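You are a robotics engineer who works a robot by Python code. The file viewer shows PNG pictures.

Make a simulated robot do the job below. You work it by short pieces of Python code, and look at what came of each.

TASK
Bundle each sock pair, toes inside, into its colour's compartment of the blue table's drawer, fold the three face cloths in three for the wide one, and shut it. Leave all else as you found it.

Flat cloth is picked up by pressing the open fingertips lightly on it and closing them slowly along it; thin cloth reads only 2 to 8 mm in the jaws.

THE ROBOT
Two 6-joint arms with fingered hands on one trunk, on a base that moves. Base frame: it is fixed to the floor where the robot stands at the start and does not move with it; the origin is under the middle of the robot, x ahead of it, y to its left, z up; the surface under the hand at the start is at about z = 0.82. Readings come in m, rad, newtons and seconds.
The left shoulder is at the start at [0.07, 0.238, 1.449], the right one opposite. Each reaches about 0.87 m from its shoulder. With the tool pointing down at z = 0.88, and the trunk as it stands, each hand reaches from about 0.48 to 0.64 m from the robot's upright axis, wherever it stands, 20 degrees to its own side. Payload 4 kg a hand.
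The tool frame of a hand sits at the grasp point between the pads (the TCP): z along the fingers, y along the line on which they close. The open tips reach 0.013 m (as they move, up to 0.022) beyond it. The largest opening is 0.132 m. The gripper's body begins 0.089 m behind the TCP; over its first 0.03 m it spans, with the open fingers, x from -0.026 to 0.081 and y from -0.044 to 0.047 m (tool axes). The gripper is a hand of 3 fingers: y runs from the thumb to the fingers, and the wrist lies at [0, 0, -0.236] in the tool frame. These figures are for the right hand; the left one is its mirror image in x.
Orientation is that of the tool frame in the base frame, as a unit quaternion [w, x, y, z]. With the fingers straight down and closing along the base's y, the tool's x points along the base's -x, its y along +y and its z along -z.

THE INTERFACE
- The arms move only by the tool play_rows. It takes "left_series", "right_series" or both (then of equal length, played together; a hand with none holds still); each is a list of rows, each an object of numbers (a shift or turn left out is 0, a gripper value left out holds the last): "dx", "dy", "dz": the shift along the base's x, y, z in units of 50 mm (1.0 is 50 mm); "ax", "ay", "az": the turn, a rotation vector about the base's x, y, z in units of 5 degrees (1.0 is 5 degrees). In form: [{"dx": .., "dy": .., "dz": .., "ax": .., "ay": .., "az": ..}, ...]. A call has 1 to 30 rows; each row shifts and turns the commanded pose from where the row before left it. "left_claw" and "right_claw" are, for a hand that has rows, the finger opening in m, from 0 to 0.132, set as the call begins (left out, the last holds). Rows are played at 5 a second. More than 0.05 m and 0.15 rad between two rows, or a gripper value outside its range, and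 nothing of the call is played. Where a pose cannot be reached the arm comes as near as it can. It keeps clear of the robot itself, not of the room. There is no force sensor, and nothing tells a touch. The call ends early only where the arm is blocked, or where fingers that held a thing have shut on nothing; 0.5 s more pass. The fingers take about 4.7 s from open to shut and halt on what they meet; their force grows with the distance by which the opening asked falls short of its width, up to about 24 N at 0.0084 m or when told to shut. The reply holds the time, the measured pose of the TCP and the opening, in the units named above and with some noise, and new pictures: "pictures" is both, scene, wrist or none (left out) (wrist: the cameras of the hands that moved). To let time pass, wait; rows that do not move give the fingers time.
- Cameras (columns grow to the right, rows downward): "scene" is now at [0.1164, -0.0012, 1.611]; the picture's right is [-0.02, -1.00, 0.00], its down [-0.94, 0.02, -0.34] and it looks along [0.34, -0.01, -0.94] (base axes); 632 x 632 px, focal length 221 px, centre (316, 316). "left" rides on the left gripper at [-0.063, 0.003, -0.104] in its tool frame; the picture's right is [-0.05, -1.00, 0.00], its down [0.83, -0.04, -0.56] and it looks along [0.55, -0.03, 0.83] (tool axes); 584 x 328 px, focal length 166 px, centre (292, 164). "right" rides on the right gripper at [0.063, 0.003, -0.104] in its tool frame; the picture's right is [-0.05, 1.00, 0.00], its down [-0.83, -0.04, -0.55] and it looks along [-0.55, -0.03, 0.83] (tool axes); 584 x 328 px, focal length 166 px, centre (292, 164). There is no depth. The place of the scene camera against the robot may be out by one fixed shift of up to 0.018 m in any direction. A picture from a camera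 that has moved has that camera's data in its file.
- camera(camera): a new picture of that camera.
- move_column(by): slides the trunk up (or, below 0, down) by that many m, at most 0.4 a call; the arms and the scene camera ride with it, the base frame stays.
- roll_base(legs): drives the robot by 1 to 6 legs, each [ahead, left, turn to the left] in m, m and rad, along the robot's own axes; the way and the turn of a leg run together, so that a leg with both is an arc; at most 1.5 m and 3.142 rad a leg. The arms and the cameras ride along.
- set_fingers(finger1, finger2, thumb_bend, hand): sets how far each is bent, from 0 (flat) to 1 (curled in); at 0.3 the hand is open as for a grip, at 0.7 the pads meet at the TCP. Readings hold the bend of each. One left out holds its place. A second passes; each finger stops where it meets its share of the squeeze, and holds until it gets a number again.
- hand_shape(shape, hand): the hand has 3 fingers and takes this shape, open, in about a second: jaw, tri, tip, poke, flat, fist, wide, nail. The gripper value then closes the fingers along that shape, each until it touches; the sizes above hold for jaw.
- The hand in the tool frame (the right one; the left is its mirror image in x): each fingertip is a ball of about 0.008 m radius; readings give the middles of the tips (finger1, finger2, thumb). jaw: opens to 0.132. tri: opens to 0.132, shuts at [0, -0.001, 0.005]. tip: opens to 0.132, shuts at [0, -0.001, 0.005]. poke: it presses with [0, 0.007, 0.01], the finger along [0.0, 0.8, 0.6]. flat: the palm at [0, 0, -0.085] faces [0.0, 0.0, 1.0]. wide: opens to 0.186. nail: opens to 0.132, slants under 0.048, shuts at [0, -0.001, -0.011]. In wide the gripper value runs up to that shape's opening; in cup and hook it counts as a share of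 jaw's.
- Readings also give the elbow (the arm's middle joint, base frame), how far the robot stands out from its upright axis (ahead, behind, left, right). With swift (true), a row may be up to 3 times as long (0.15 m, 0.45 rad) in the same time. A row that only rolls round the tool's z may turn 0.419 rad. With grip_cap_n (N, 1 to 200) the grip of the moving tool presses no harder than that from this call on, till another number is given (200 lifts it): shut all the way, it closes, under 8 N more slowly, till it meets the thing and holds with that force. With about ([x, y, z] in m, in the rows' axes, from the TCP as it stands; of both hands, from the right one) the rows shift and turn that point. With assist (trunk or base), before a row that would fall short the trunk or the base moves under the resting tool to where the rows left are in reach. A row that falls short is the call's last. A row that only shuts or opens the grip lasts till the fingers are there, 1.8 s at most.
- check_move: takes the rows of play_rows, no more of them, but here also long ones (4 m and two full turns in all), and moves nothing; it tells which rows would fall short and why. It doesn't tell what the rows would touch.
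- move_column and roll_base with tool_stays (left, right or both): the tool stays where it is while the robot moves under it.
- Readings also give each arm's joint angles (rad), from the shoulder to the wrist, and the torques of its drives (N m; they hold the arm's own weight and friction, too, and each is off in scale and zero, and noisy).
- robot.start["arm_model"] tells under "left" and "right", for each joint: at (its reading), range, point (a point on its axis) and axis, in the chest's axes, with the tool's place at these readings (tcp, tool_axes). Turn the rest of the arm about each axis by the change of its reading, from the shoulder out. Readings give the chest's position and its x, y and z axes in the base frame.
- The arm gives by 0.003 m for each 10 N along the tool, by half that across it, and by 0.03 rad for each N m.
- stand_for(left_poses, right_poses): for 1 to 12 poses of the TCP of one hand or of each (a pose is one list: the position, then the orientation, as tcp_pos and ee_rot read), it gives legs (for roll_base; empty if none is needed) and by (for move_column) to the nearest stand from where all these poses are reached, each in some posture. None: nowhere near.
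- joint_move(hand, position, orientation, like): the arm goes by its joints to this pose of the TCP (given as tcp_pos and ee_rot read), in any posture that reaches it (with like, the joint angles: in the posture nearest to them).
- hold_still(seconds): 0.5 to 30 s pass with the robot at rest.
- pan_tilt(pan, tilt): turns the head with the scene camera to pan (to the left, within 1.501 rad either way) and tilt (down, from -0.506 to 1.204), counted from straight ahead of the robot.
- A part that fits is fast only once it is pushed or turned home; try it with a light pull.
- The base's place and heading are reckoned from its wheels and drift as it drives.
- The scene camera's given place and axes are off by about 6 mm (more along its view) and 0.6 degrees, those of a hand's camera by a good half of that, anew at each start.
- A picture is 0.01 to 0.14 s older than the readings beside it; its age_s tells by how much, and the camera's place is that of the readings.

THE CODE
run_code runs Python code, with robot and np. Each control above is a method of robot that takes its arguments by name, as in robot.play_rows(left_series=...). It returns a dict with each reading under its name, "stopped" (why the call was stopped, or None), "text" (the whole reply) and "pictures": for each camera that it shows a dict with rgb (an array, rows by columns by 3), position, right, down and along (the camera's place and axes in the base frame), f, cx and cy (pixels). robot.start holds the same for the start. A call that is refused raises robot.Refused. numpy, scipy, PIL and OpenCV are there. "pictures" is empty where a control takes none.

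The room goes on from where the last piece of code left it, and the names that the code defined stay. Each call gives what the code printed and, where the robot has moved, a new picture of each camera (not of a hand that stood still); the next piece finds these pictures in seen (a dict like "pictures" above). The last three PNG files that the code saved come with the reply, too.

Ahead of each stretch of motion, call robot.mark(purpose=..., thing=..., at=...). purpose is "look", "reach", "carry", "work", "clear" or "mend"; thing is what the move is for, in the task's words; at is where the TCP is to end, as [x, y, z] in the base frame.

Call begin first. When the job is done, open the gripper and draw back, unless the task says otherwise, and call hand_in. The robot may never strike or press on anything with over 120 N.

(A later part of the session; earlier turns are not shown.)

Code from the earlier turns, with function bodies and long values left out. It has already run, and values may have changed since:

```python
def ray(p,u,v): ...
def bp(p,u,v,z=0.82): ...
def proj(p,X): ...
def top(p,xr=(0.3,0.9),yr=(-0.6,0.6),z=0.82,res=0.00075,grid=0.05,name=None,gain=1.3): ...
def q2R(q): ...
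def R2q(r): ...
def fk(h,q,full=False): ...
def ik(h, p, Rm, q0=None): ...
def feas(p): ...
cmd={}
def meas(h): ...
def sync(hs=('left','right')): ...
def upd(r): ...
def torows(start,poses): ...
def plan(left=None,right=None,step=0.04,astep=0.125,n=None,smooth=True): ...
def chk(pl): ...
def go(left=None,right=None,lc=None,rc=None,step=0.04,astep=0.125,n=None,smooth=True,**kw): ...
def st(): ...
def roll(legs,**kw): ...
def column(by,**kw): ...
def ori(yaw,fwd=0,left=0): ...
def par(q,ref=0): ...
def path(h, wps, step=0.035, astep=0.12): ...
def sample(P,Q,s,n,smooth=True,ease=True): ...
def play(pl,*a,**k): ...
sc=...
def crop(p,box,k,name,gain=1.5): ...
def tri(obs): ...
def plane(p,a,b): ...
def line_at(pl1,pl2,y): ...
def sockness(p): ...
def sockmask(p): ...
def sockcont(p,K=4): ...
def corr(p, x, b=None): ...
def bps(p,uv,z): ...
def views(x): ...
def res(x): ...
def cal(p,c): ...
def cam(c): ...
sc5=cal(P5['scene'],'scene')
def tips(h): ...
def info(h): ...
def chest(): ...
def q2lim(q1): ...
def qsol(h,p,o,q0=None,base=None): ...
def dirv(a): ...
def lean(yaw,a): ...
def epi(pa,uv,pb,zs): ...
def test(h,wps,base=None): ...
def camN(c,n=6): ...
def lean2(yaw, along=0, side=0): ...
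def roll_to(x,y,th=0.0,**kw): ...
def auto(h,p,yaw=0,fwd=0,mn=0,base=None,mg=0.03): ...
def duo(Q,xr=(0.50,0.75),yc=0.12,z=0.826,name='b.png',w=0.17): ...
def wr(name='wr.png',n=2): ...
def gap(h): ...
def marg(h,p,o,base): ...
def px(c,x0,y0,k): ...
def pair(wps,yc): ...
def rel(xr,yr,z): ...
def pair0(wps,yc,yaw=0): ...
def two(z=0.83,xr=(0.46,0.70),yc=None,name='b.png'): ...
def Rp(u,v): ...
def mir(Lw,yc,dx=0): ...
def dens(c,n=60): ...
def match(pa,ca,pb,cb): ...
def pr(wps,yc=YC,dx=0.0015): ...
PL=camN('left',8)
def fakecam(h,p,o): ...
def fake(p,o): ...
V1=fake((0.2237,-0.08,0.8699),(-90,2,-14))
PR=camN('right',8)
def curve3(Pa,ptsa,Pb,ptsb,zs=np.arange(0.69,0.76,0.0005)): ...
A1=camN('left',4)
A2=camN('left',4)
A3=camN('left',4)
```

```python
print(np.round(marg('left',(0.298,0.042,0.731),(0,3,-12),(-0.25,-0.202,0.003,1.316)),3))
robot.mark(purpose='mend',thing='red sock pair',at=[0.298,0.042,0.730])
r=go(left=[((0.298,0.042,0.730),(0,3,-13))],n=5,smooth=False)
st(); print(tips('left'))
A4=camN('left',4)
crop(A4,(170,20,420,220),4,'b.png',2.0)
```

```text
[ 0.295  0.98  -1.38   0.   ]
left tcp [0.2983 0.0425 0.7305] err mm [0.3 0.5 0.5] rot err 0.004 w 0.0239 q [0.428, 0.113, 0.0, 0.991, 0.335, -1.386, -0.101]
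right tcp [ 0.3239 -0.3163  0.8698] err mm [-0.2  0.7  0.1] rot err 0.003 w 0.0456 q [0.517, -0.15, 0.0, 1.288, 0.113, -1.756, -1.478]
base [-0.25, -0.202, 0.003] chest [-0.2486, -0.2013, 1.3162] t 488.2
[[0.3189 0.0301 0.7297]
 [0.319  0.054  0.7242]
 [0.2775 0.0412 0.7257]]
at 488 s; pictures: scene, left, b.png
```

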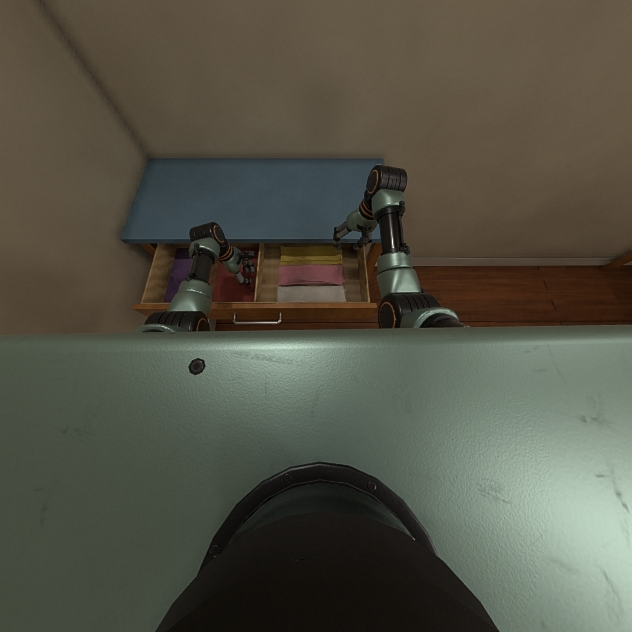

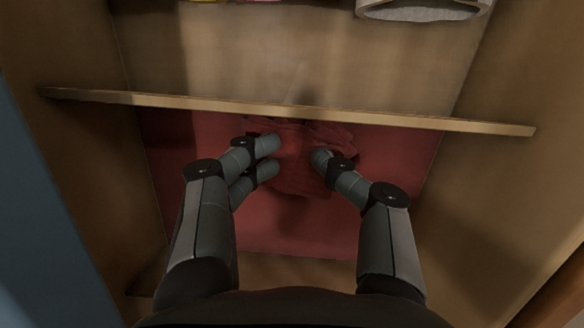

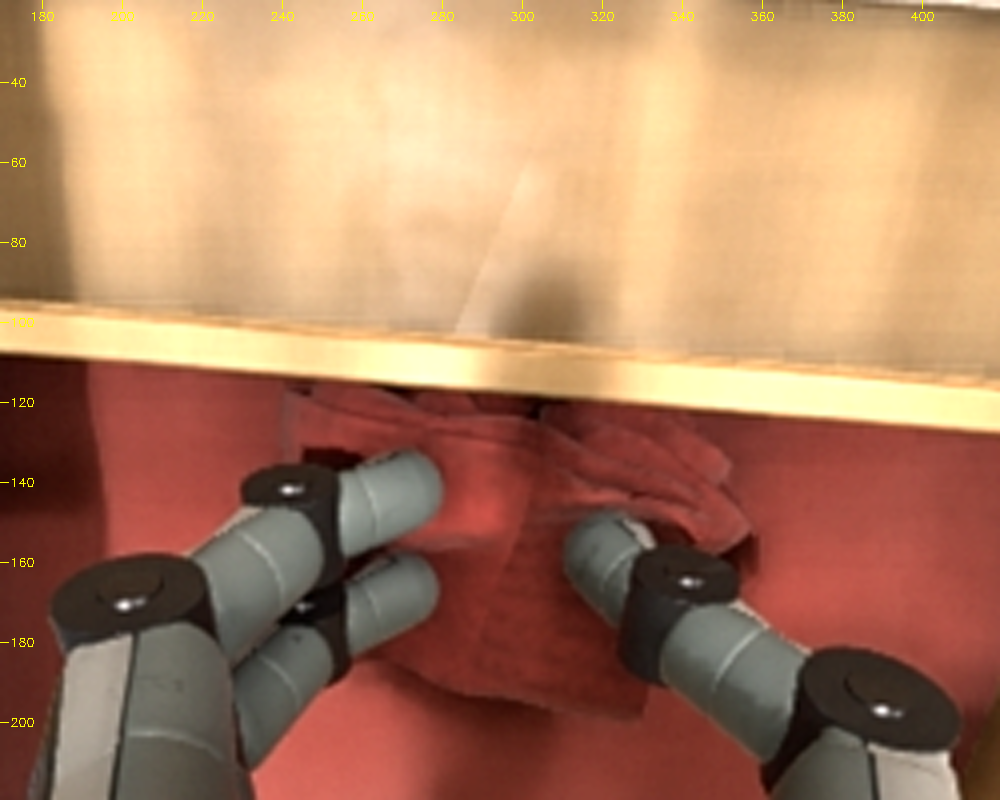

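```python
robot.mark(purpose='clear',thing='red sock pair',at=[0.285,0.075,0.84])
r=go(left=[((0.298,0.043,0.765),(0,3,-13)),((0.285,0.075,0.84),(0,12,-10))],step=0.02)
st()
A5=camN('left',6)
crop(A5,(190,10,410,190),5,'b.png',2.0)
top(A5,xr=(0.2,0.42),yr=(-0.15,0.2),z=0.715,res=0.0003,name='c.png',gain=1.7)
```

```text
left tcp [0.2846 0.0751 0.8396] err mm [-0.4  0.1 -0.4] rot err 0.007 w 0.0239 q [0.241, 0.23, 0.0, 1.578, 0.403, -1.609, 0.028]
right tcp [ 0.3242 -0.3164  0.8696] err mm [ 0.1  0.6 -0.1] rot err 0.002 w 0.0456 q [0.518, -0.15, 0.0, 1.286, 0.113, -1.754, -1.478]
base [-0.25, -0.202, 0.003] chest [-0.2486, -0.2014, 1.3161] t 490.0
at 490 s; pictures: scene, left, b.png, c.png
```

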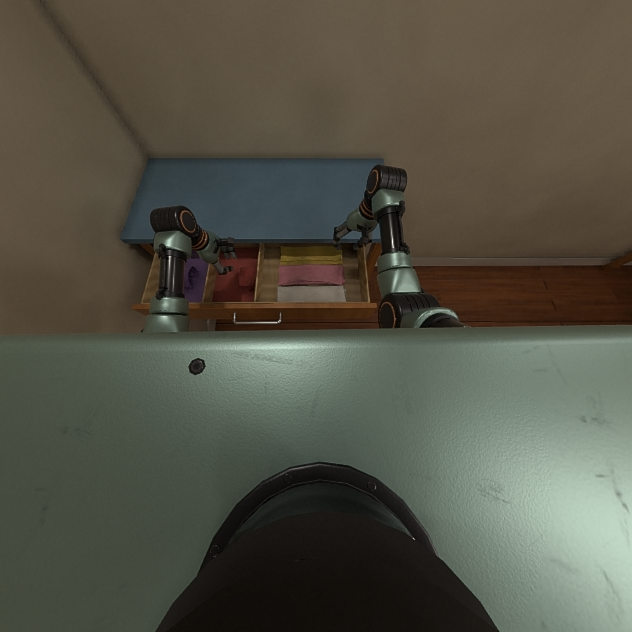

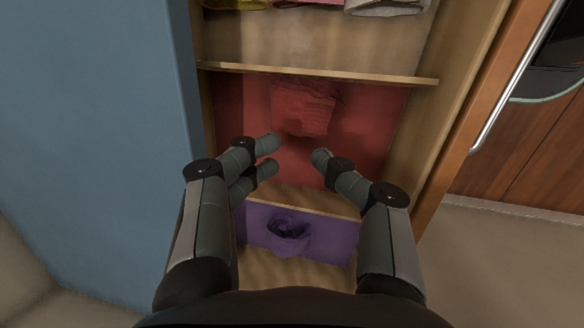

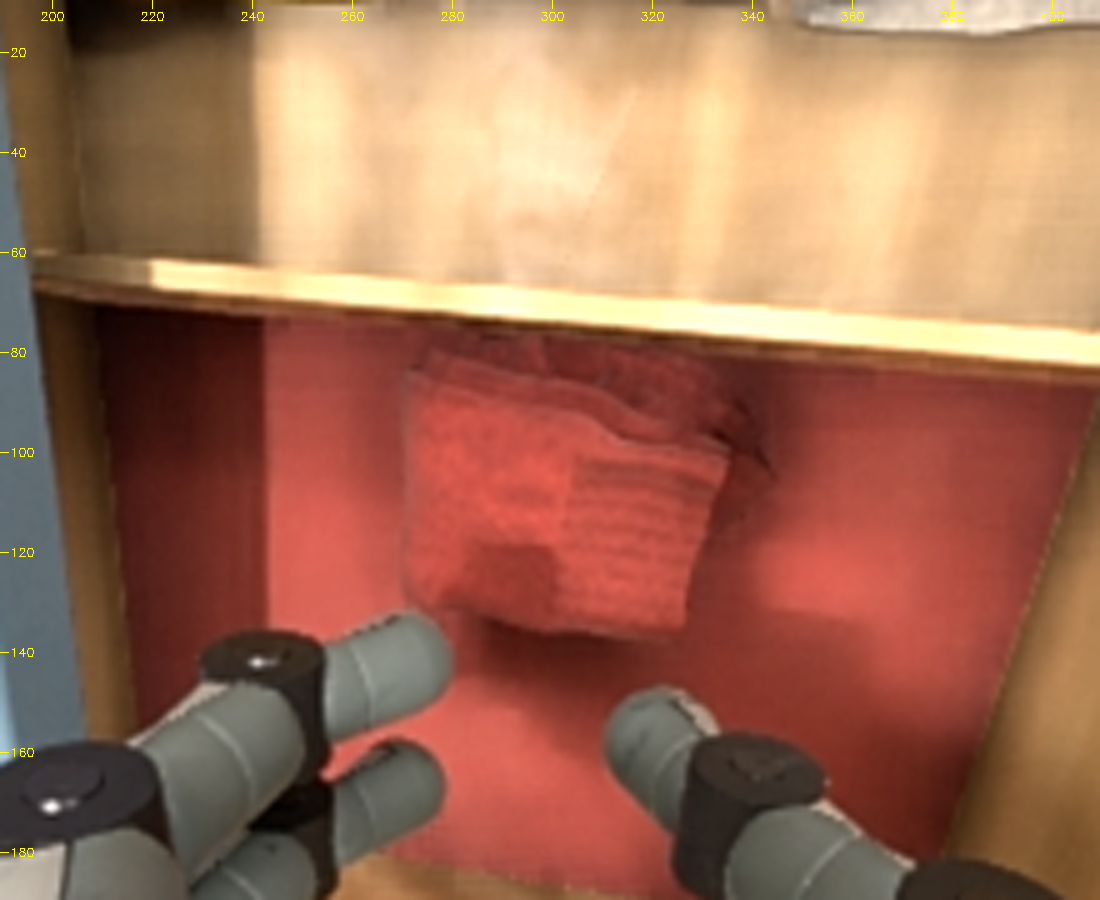

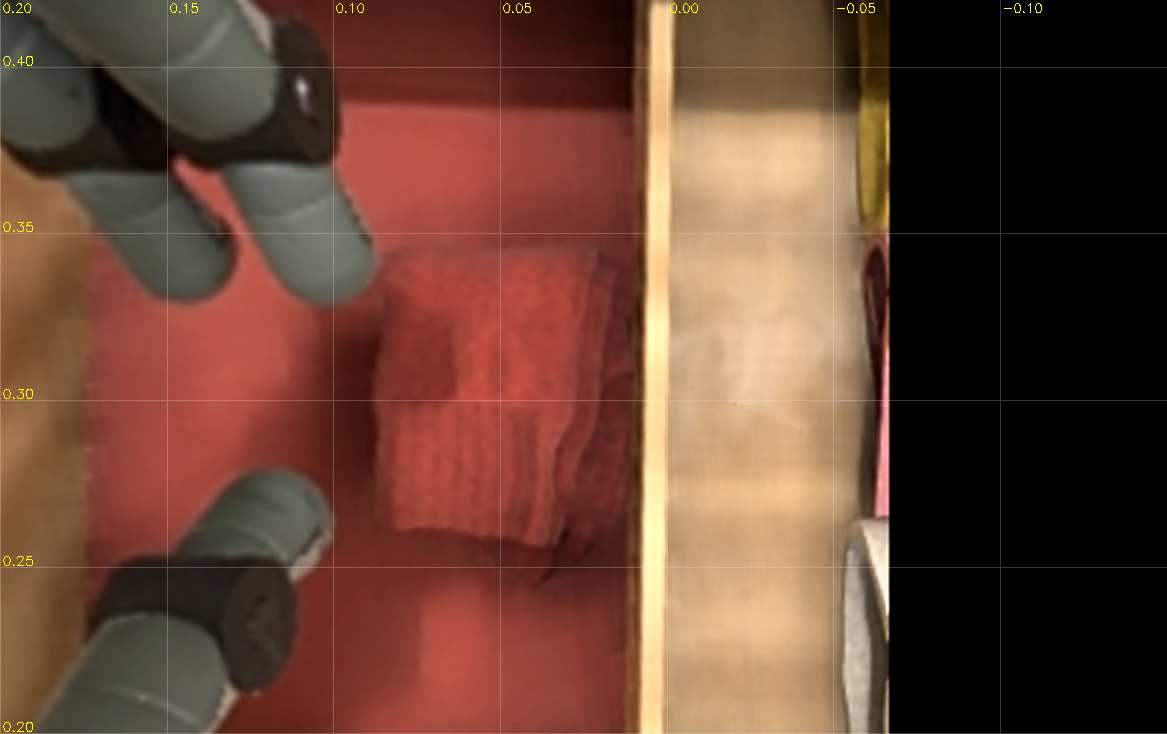

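```python
crop(A5,(255,205,325,270),14,'a.png',2.2)
crop(PL,(268,162,338,222),14,'b.png',2.2)
PR=camN('right',8)
top(PR,xr=(0.2,0.48),yr=(-0.40,0.0),z=0.705,res=0.0004,name='c.png',gain=1.7)
```

```text
at 490 s; pictures: a.png, b.png, c.png
```

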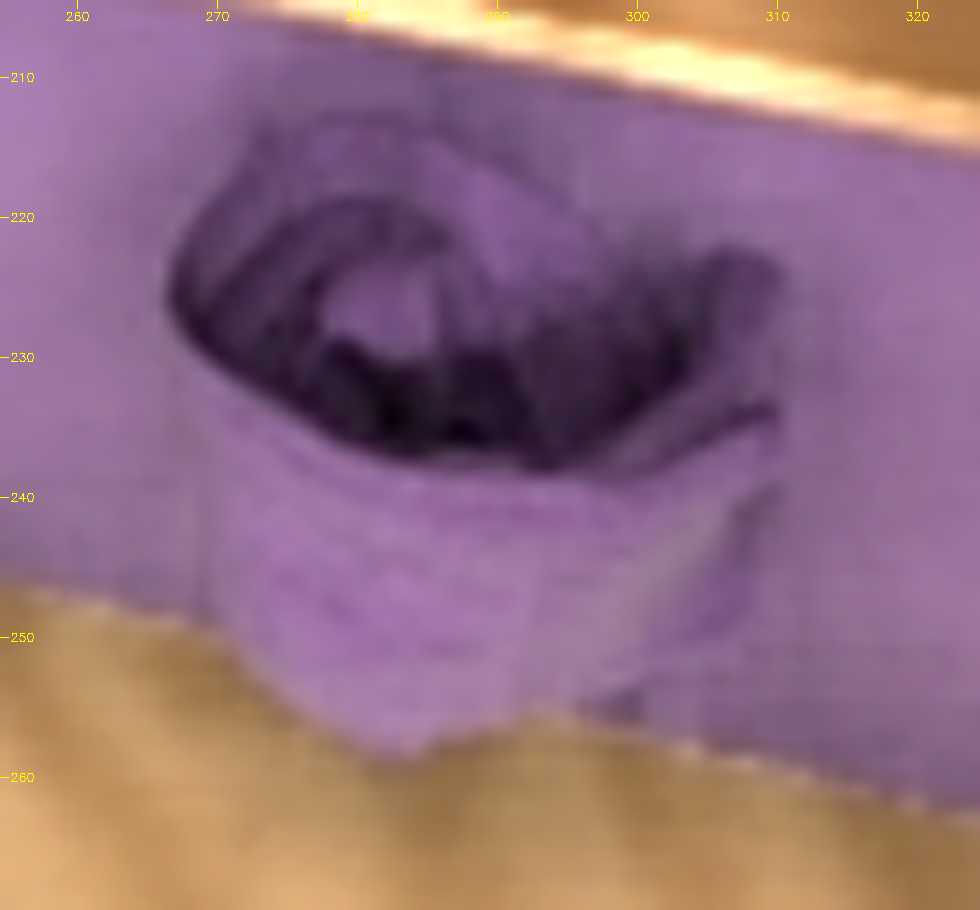

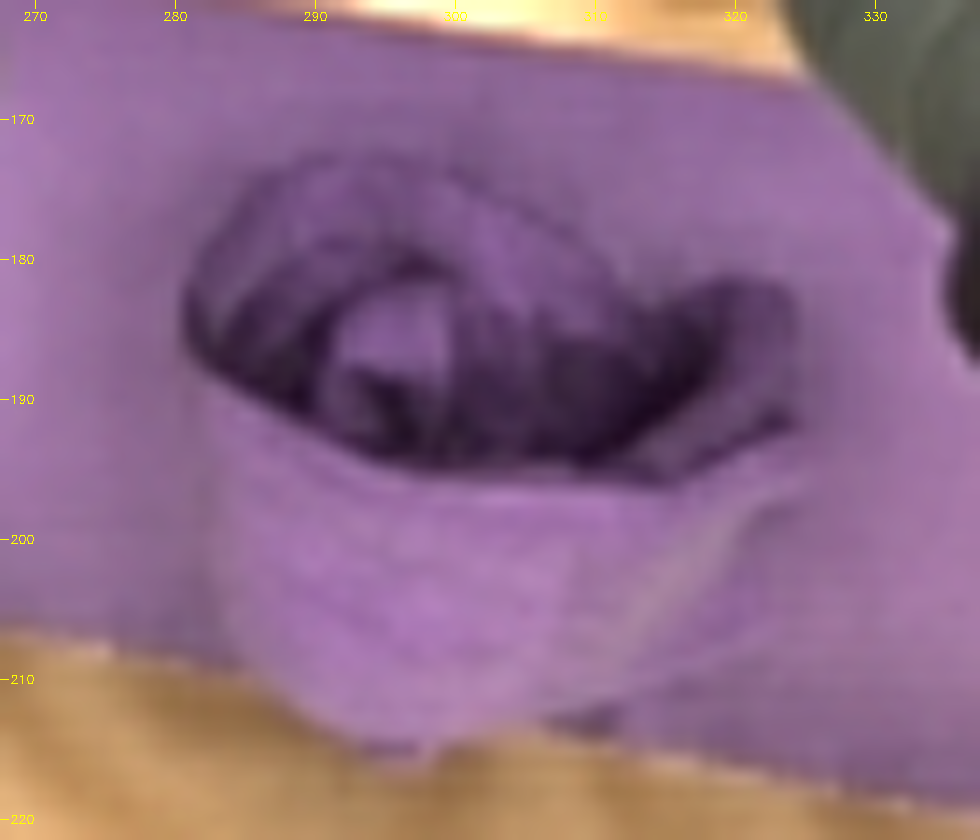

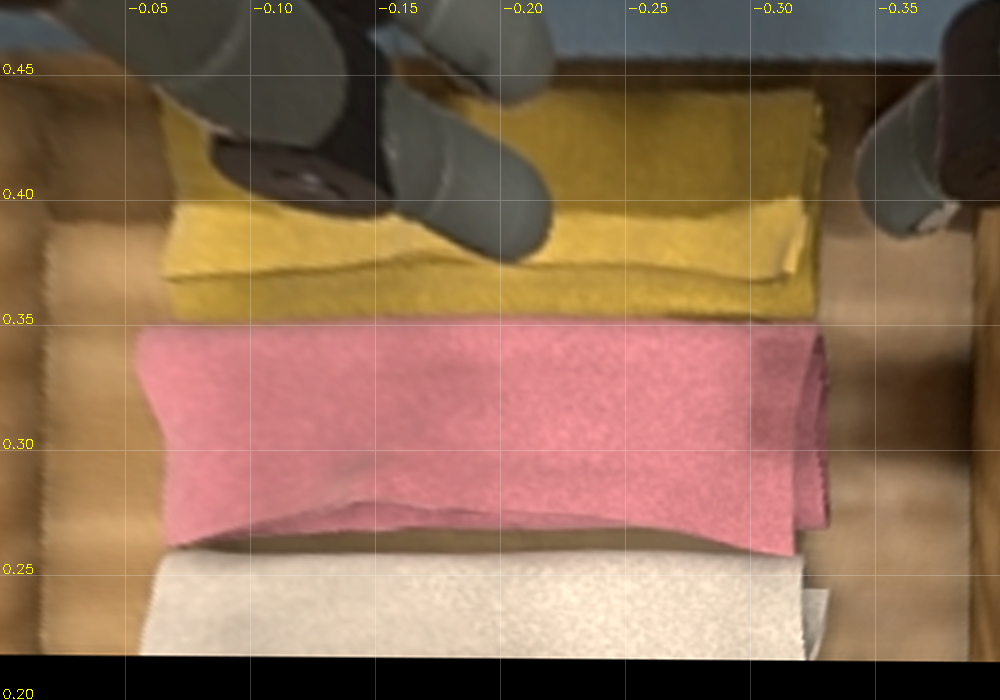

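```python
crop(A4,(340,0,510,40),7,'a.png',1.4)
crop(A5,(190,0,450,30),5,'b.png',1.4)
S=camN('scene',4)
top(S,xr=(0.05,0.25),yr=(-0.2,0.2),z=0.739,res=0.0005,name='c.png')
for u,v in [(556,4),(510,84),(474,150)]: print(bp(A5,u,v,0.739))
```

```text
[ 0.0935 -0.0543  0.739 ]
[0.0952 0.0058 0.739 ]
[0.0953 0.0738 0.739 ]
at 490 s; pictures: a.png, b.png, c.png
```

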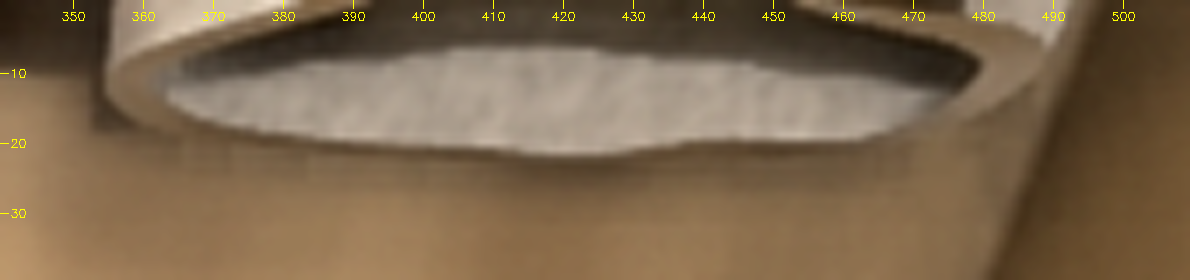

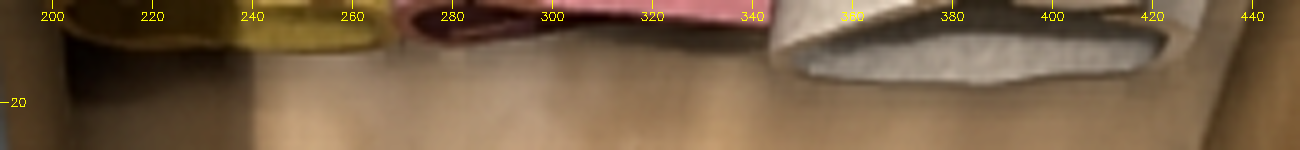

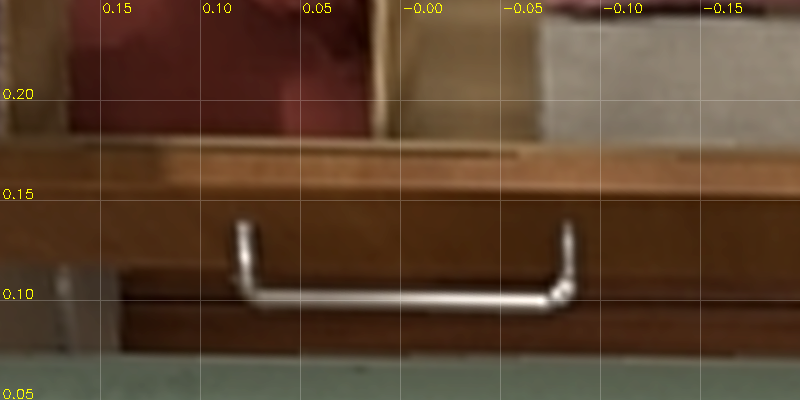

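```python
VR=dict(PR); VR['position']=np.array(PR['position'])+np.array([0.2203-0.3242,-0.3118+0.3164,0])
# earlier pair of views (hands just lifted)
print('white flap near corner, right end', tri([(V1,171,56),(VR,247,66)]))
print('white flap near corner, left end', tri([(V1,331,76),(VR,419,58)]))
print('white far fold, right end', tri([(V1,193,110),(VR,263,125)]))
print('white far fold, left end', tri([(V1,327,128),(VR,398,108)]))
print('pink near corner right', tri([(V1,193,111),(VR,265,126)]))
curve3(VR,[(270,66),(300,65),(330,64),(360,62),(390,60)],V1,[(171,56),(200,62),(230,66),(260,69),(290,73),(331,76)])
```

```text
white flap near corner, right end (array([ 0.1758, -0.3297,  0.7083]), [[-0.4, -1.6], [0.2, 0.9]])
white flap near corner, left end (array([ 0.1832, -0.0693,  0.7185]), [[0.1, -0.8], [-0.3, 1.5]])
white far fold, right end (array([ 0.2613, -0.3209,  0.7038]), [[-0.1, -2.6], [0.3, 1.6]])
white far fold, left end (array([ 0.2639, -0.0621,  0.702 ]), [[0.0, -0.1], [0.0, 0.2]])
pink near corner right (array([ 0.262 , -0.3181,  0.7074]), [[-0.1, -2.5], [0.3, 1.5]])
(270, 66) [ 0.1748 -0.3032  0.734 ] 0.6
(300, 65) [ 0.1744 -0.2718  0.755 ] 0.06
(330, 64) [ 0.1754 -0.2373  0.76  ] 1.05
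(360, 62) [ 0.176  -0.1987  0.76  ] 1.93
(390, 60) [ 0.1766 -0.1568  0.7595] 1.89
at 490 s; pictures: none, as the robot has not moved
```

```python
b=(-0.25,-0.202,0.003,1.316)
for fw in (47,52,57):
    print(fw,[np.round(marg('left',p,(0,fw,0),b),3) for p in [(0.068,0.02,0.765),(0.10,0.02,0.74),(0.372,0.02,0.74)]])
wp=[((0.17,0.045,0.845),(0,32,-4)),((0.085,0.024,0.81),(0,48,0)),((0.068,0.02,0.766),(0,53,0))]
ok=chk(plan(left=wp)); print(ok)
if ok is True:
    robot.mark(purpose='reach',thing='drawer handle',at=[0.101,0.02,0.74])
    r=go(left=wp,lc=0.030,step=0.04)
    st(); print(tips('left'))
    H1=camN('left',4)
    crop(H1,(140,0,440,260),4,'a.png',1.4)
```

```text
47 [array([ 0.082,  1.98 , -0.37 ,  0.   ]), array([ 0.093,  1.85 , -0.37 ,  0.   ]), array([ 0.119,  1.17 , -0.51 ,  0.   ])]
52 [array([ 0.082,  1.93 , -0.22 ,  0.   ]), array([ 0.092,  1.8  , -0.22 ,  0.   ]), array([ 0.119,  1.15 , -0.38 ,  0.   ])]
57 [array([ 0.091,  1.87 , -0.07 ,  0.   ]), array([ 0.102,  1.74 , -0.07 ,  0.   ]), array([ 0.129,  1.11 , -0.24 ,  0.   ])]
True
left tcp [0.0694 0.0201 0.7661] err mm [1.4 0.1 0.1] rot err 0.001 w 0.0296 q [-0.803, -0.068, 0.0, 1.925, 0.038, -0.195, -0.106]
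right tcp [ 0.3239 -0.3166  0.8697] err mm [-0.2  0.4  0. ] rot err 0.0 w 0.0456 q [0.522, -0.15, 0.0, 1.278, 0.115, -1.751, -1.477]
base [-0.25, -0.202, 0.003] chest [-0.2504, -0.2018, 1.3162] t 492.7
[[0.0879 0.0076 0.7815]
 [0.0879 0.0329 0.7813]
 [0.0585 0.0198 0.7441]]
at 493 s; pictures: scene, left, a.png
```

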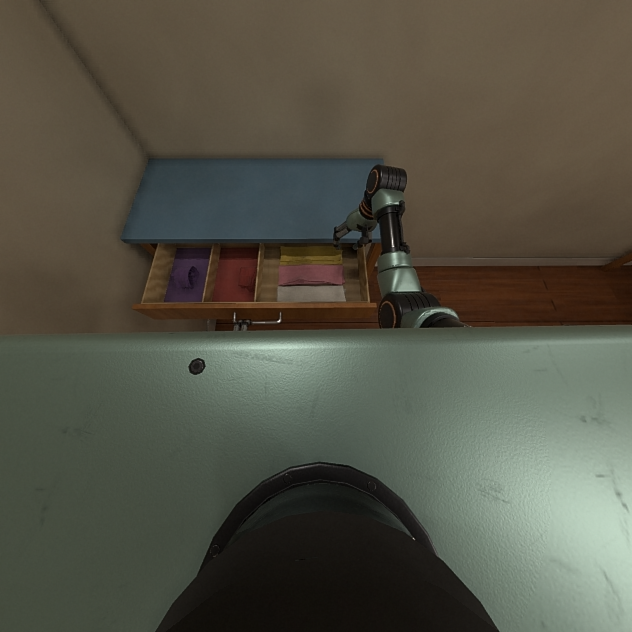

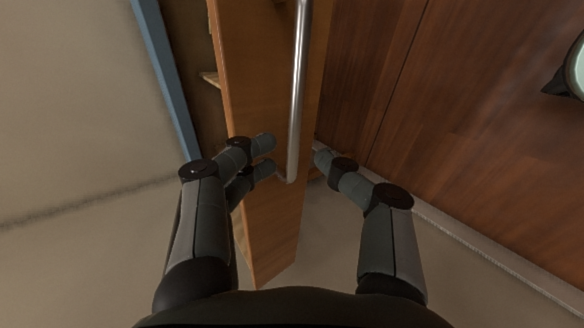

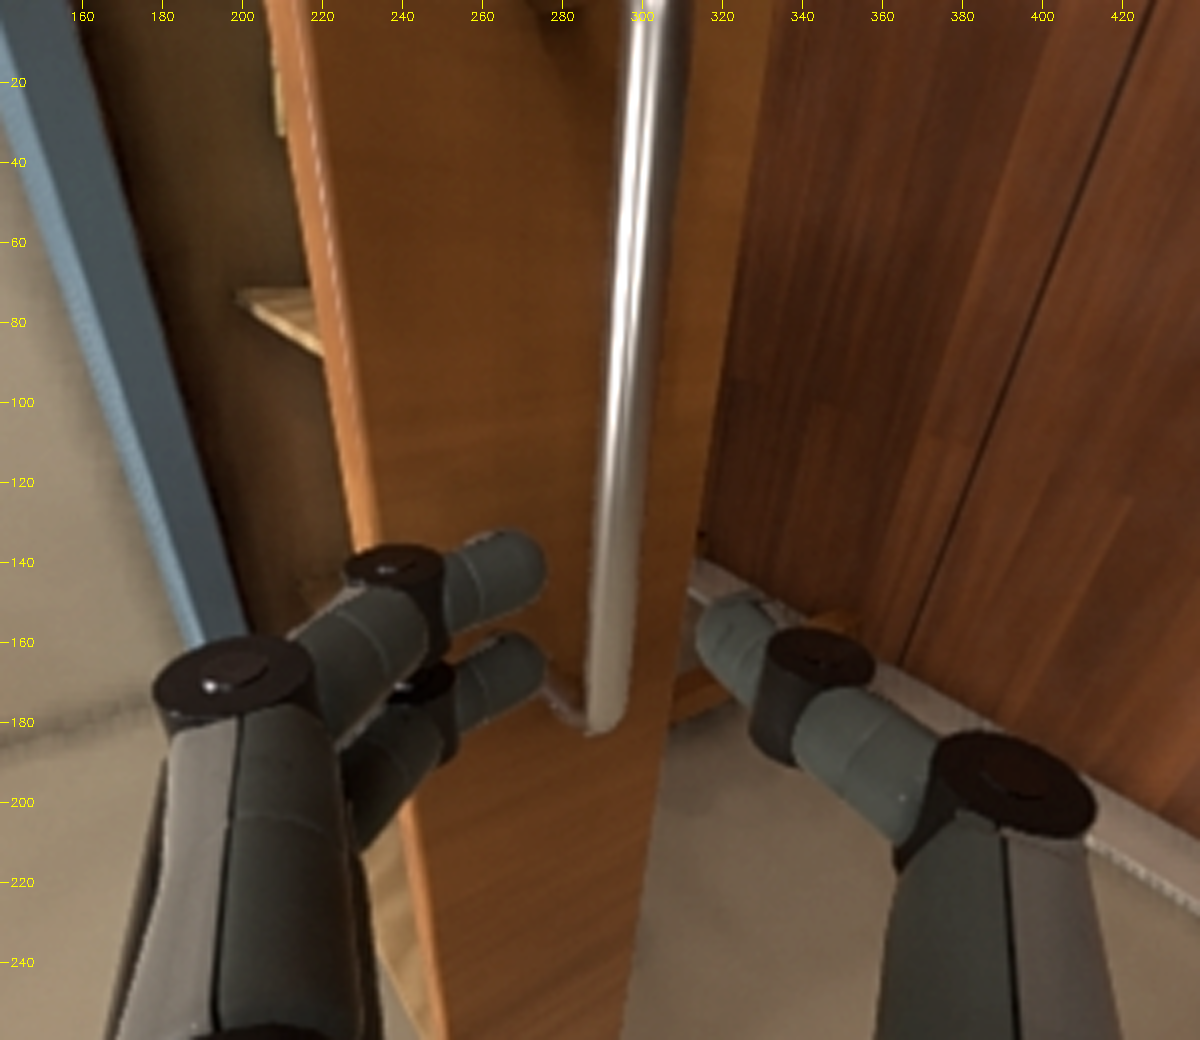

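```python
zs=np.arange(0.70,0.78,0.0005)
curve3(A5,[(556,4),(510,84),(476,146)],H1,[(306,-20),(304.5,0),(296.5,100),(291.5,172),(290,190)],zs)
print('corner',tri([(A5,473,152),(H1,290,180)]))
# table top front edge
print('edge',[bp(A5,u,v,0.8205).round(4) for u,v in [(170,20),(181,100),(188,150)]], [bp(H1,u,v,0.8205).round(4) for u,v in [(150,40),(188,160)]])
S=camN('scene',8)
top(S,xr=(0.12,0.50),yr=(-0.45,0.45),z=0.705,res=0.0007,name='c.png',gain=1.6)
crop(A5,(150,0,260,160),6,'a.png',1.4)
```

```text
(556, 4) [ 0.0979 -0.0522  0.7445] 0.32
(510, 84) [0.0991 0.0062 0.744 ] 0.28
(476, 146) [0.0994 0.0681 0.744 ] 0.13
corner (array([0.101 , 0.0731, 0.7442]), [[-0.9, -1.8], [-0.2, 0.9]])
edge [array([ 0.3909, -0.0141,  0.8205]), array([0.394 , 0.0422, 0.8205]), array([0.3965, 0.0893, 0.8205])] [array([ 0.3295, -0.0509,  0.8205]), array([0.4707, 0.2199, 0.8205])]
at 493 s; pictures: c.png, a.png
```

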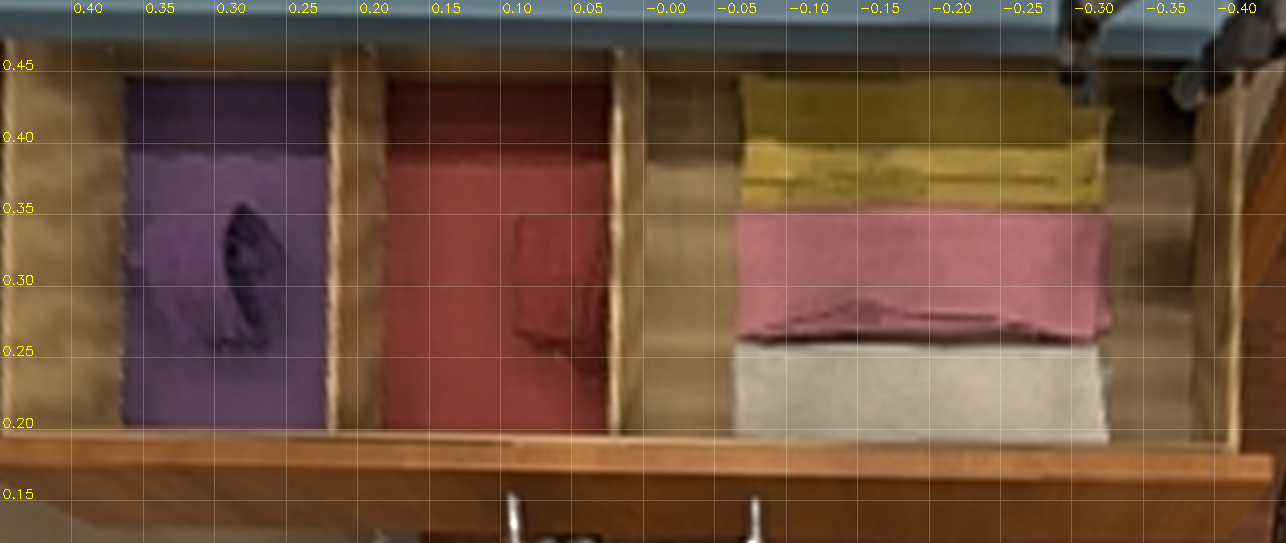

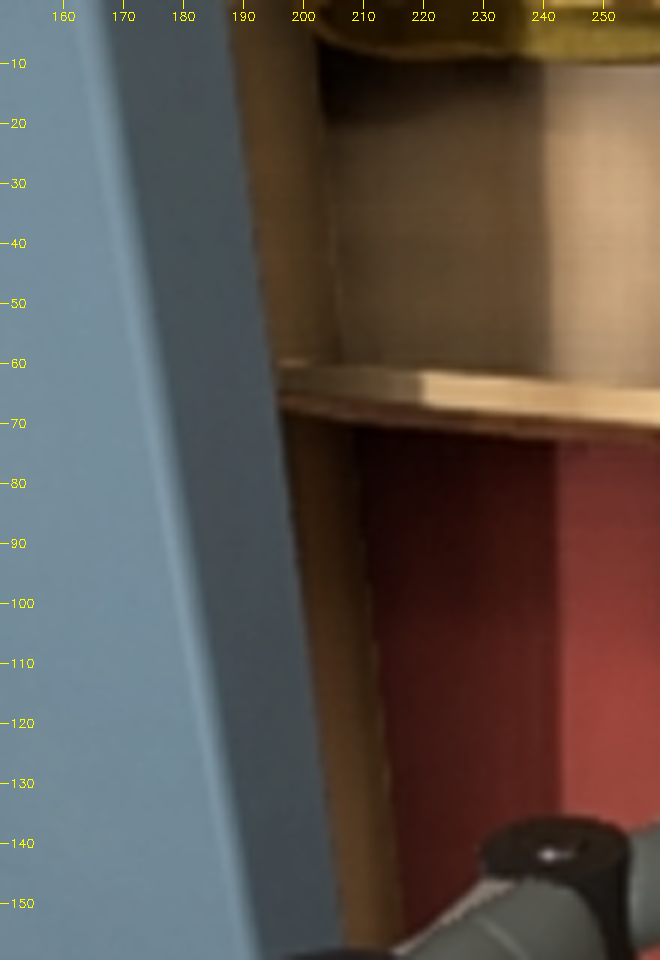

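```python
robot.mark(purpose='reach',thing='drawer handle',at=[0.0995,0.02,0.743])
r=go(left=[((0.0995,0.02,0.743),(0,53,0))],n=4)
r=robot.play_rows(left_series=[{}]*3,left_claw=0.0); last=r
st(); print(gap('left'))
```

```text
left tcp [0.1006 0.0201 0.7379] err mm [ 1.1  0.1 -5.1] rot err 0.008 w 0.0038 q [-0.679, -0.059, 0.0, 1.794, -0.003, -0.195, -0.056]
right tcp [ 0.3249 -0.3161  0.8692] err mm [ 0.8  0.9 -0.5] rot err 0.002 w 0.0456 q [0.518, -0.15, 0.0, 1.283, 0.113, -1.754, -1.477]
base [-0.2499, -0.202, 0.003] chest [-0.248, -0.2009, 1.3159] t 496.8
[0.0115 0.01  ]
at 497 s; pictures: scene, left
```

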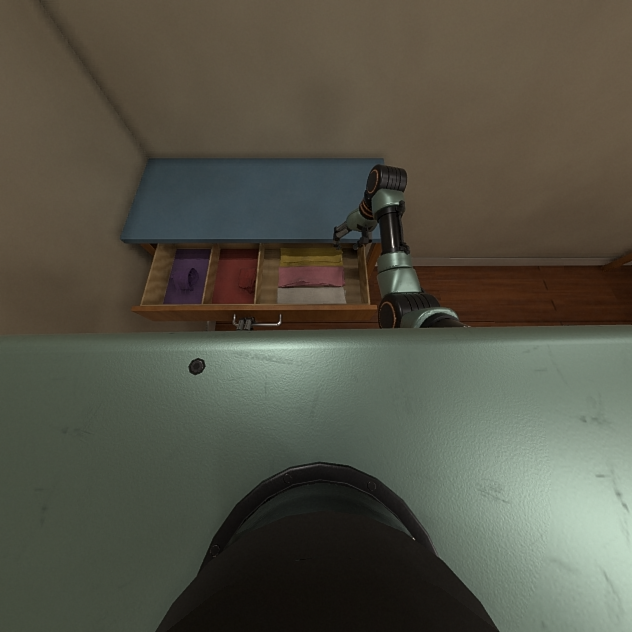

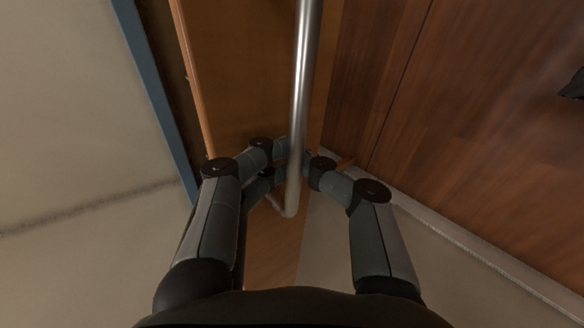

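```python
H2=camN('left',4)
crop(H2,(170,110,420,260),5,'a.png',1.6)
pm,Rm_=meas('left')[:2]; Rt=Rm_.as_matrix()
def toolpt(P,u,v,xt):
    d=np.array(P['along'])+np.array(P['right'])*(u-P['cx'])/P['f']+np.array(P['down'])*(v-P['cy'])/P['f']
    o=Rt.T@(np.array(P['position'])-pm); d=Rt.T@d
    return o+d*(xt-o[0])/d[0]
for xt in (-0.024,-0.027):
    print('knuckle',toolpt(H2,220,165,xt).round(4),toolpt(H2,203,169,xt).round(4),'2nd',toolpt(H2,262,143,xt+0.003).round(4),'base',toolpt(H2,200,275,xt).round(4))
print('bar',toolpt(H2,298,140,-0.0).round(4), bp(H2,298,140,0.739), bp(H2,307,0,0.739))
print(tips('left'))
b=(-0.25,-0.202,0.003,1.316)
for x,fw in [(0.10,53),(0.16,54),(0.22,57),(0.28,60),(0.34,63),(0.385,65)]:
    print(x,fw,np.round(marg('left',(x,0.018,0.737),(0,fw,0),b),3))
```

```text
knuckle [-0.024   0.0355 -0.0458] [-0.024   0.0415 -0.0494] 2nd [-0.021   0.0214 -0.0162] base [-0.024   0.0242 -0.09  ]
knuckle [-0.027   0.0335 -0.05  ] [-0.027   0.039  -0.0534] 2nd [-0.024   0.0204 -0.0221] base [-0.027   0.0229 -0.0912]
bar [ 0.     -0.0036  0.035 ] [0.0973 0.0019 0.739 ] [ 0.099 -0.068  0.739]
[[0.1056 0.0082 0.7414]
 [0.1058 0.0328 0.7393]
 [0.0987 0.0205 0.7322]]
0.1 53 [ 0.092  1.78  -0.18   0.   ]
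0.16 54 [ 0.094  1.69  -0.24   0.   ]
0.22 57 [ 0.105  1.56  -0.21   0.   ]
0.28 60 [ 0.106  1.38  -0.16   0.   ]
0.34 63 [ 0.118  1.16  -0.07   0.   ]
0.385 65 [0.119 0.93  0.04  0.   ]
at 497 s; pictures: a.png
```

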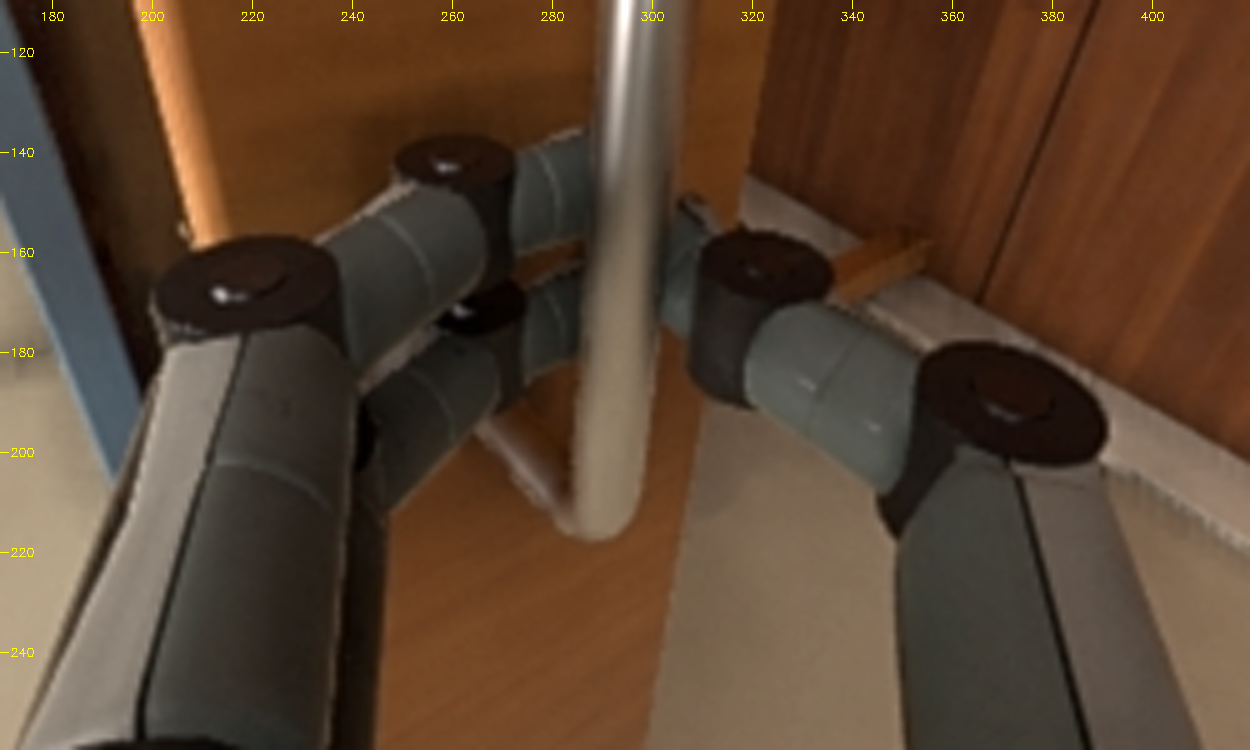

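```python
robot.mark(purpose='work',thing='drawer',at=[0.385,0.017,0.737])
xs=[0.103,0.111,0.124,0.142,0.163,0.186,0.21,0.234,0.258,0.282,0.304,0.324,0.341,0.354,0.364,0.371]
p0=np.array(cmd['left'][0],float)
rows=[]; prev=p0.copy(); pf=53.0
for x in xs:
    s=(x-0.1)/0.271
    p=np.array([x,0.02-0.003*s,0.737]); fw=53+5*s
    d=(p-prev)/0.05
    rows.append(dict(dx=d[0],dy=d[1],dz=d[2],ay=-(fw-pf)/5)); prev=p; pf=fw
# verify sign of the lean
print((ori(0,58,0)*ori(0,53,0).inv()).as_rotvec(degrees=True).round(2), p0, type(cmd['left']))
c=robot.check_move(left_series=rows); print(c['text'][:300])
```

```text
[ 0. -5.  0.] [0.0995 0.02   0.743 ] <class 'tuple'>
every row is in reach
left fingertips at the last pose, as now bent (base frame): [[0.376, 0.005, 0.741], [0.377, 0.029, 0.74], [0.37, 0.017, 0.731]]
at 497 s; pictures: scene
```

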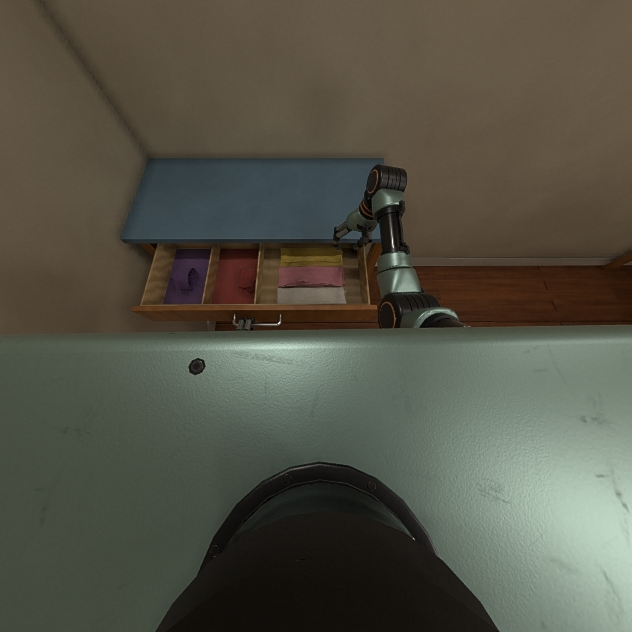

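```python
r=robot.play_rows(left_series=rows); last=r
cmd['left']=(prev.copy(),ori(0,58,0))
print(r['stopped'])
st(); print(tips('left'))
H3=camN('left',4)
crop(H3,(120,0,440,328),3,'a.png',1.6)
S=camN('scene',4)
crop(S,(110,150,410,320),4,'b.png',1.5)
```

```text
None
left tcp [0.3688 0.0171 0.7338] err mm [-2.2  0.1 -3.2] rot err 0.004 w 0.0 q [0.108, -0.038, 0.0, 1.098, -0.117, -0.194, 0.087]
right tcp [ 0.3241 -0.3162  0.8696] err mm [ 0.   0.8 -0.1] rot err 0.002 w 0.0456 q [0.518, -0.15, 0.0, 1.285, 0.113, -1.754, -1.478]
base [-0.25, -0.202, 0.003] chest [-0.249, -0.2013, 1.3161] t 500.8
[[0.3704 0.0059 0.7344]
 [0.3714 0.0288 0.7334]
 [0.3679 0.0172 0.732 ]]
at 501 s; pictures: scene, left, a.png, b.png
```

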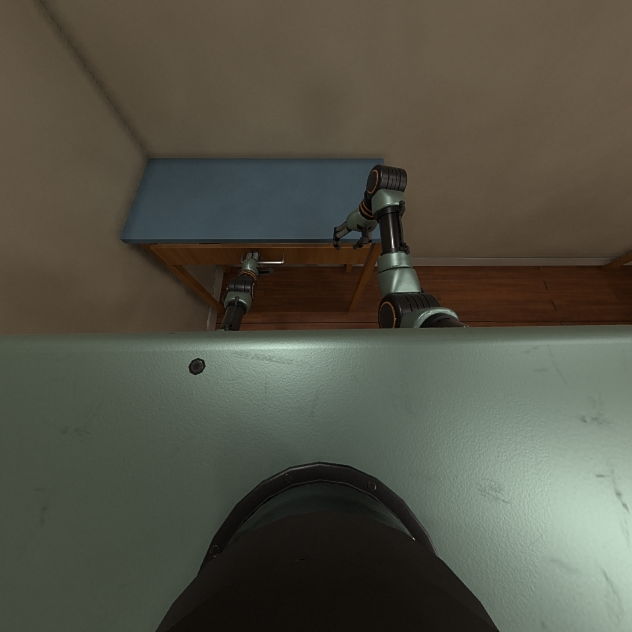

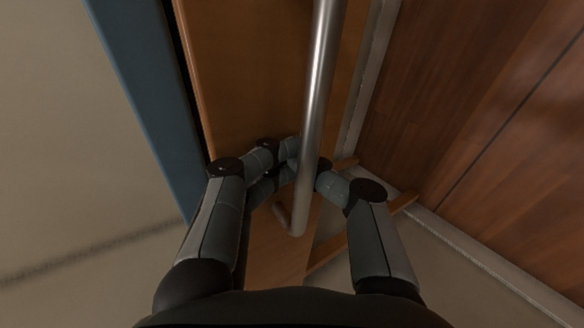

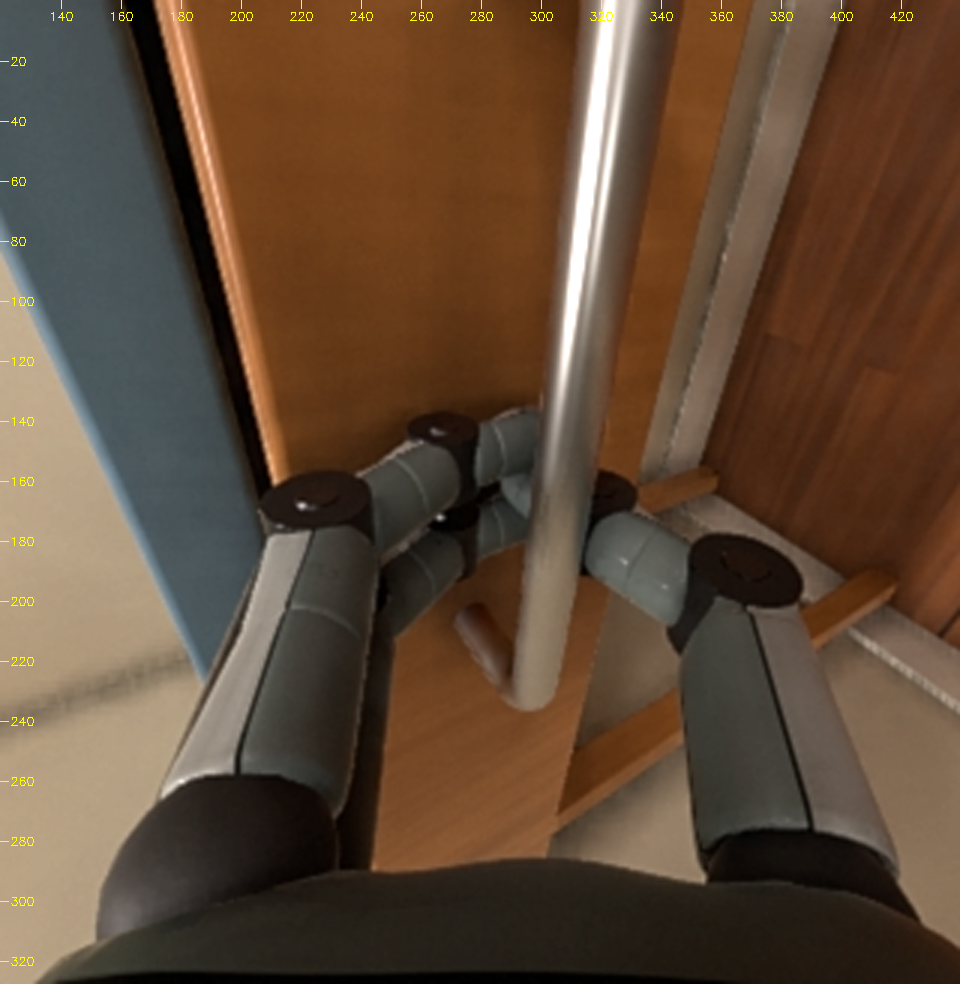

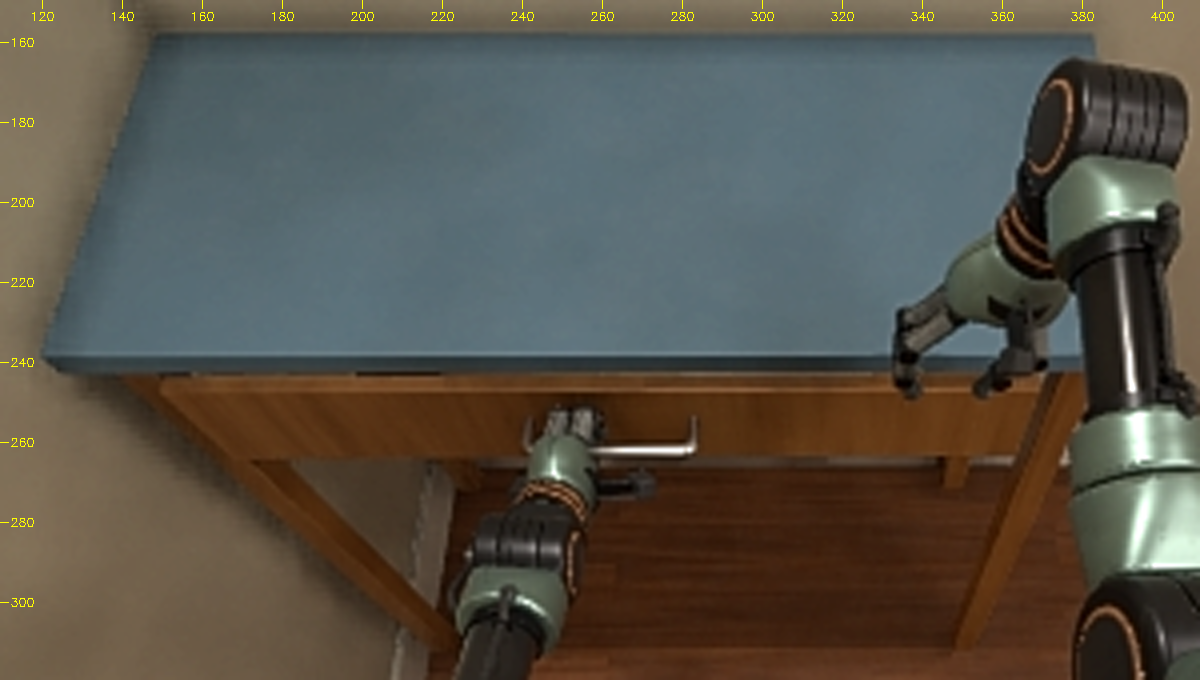

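```python
top(S,xr=(0.30,0.46),yr=(-0.2,0.2),z=0.744,res=0.0004,grid=0.01,name='a.png',gain=1.5)
top(sc5,xr=(0.30,0.46),yr=(-0.2,0.2),z=0.744,res=0.0004,grid=0.01,name='b.png',gain=1.5)
print('now bar',bp(S,271,262.3,0.744),'edge',bp(S,271,238.3,0.8205))
print('tri corner',tri([(S,283,262),(S,283,262)]) if False else '')
print('bar from wrist',[bp(H3,u,v,0.744).round(4) for u,v in [(329,0),(315,110),(299,225)]])
for nm,P in (('sc5',sc5),('sc',sc)):
    print(nm,P['position'])
top(sc5,xr=(0.34,0.44),yr=(-0.2,0.2),z=0.8205,res=0.0004,grid=0.01,name='c.png',gain=1.5)
```

```text
now bar [ 0.3415 -0.0425  0.744 ] edge [ 0.3914 -0.0542  0.8205]
tri corner 
bar from wrist [array([ 0.3411, -0.0663,  0.744 ]), array([ 0.3408, -0.029 ,  0.744 ]), array([0.3417, 0.0575, 0.744 ])]
sc5 [-0.0806 -0.2129  1.467 ]
sc [ 0.1136 -0.0015  1.6112]
at 501 s; pictures: a.png, b.png, c.png
```

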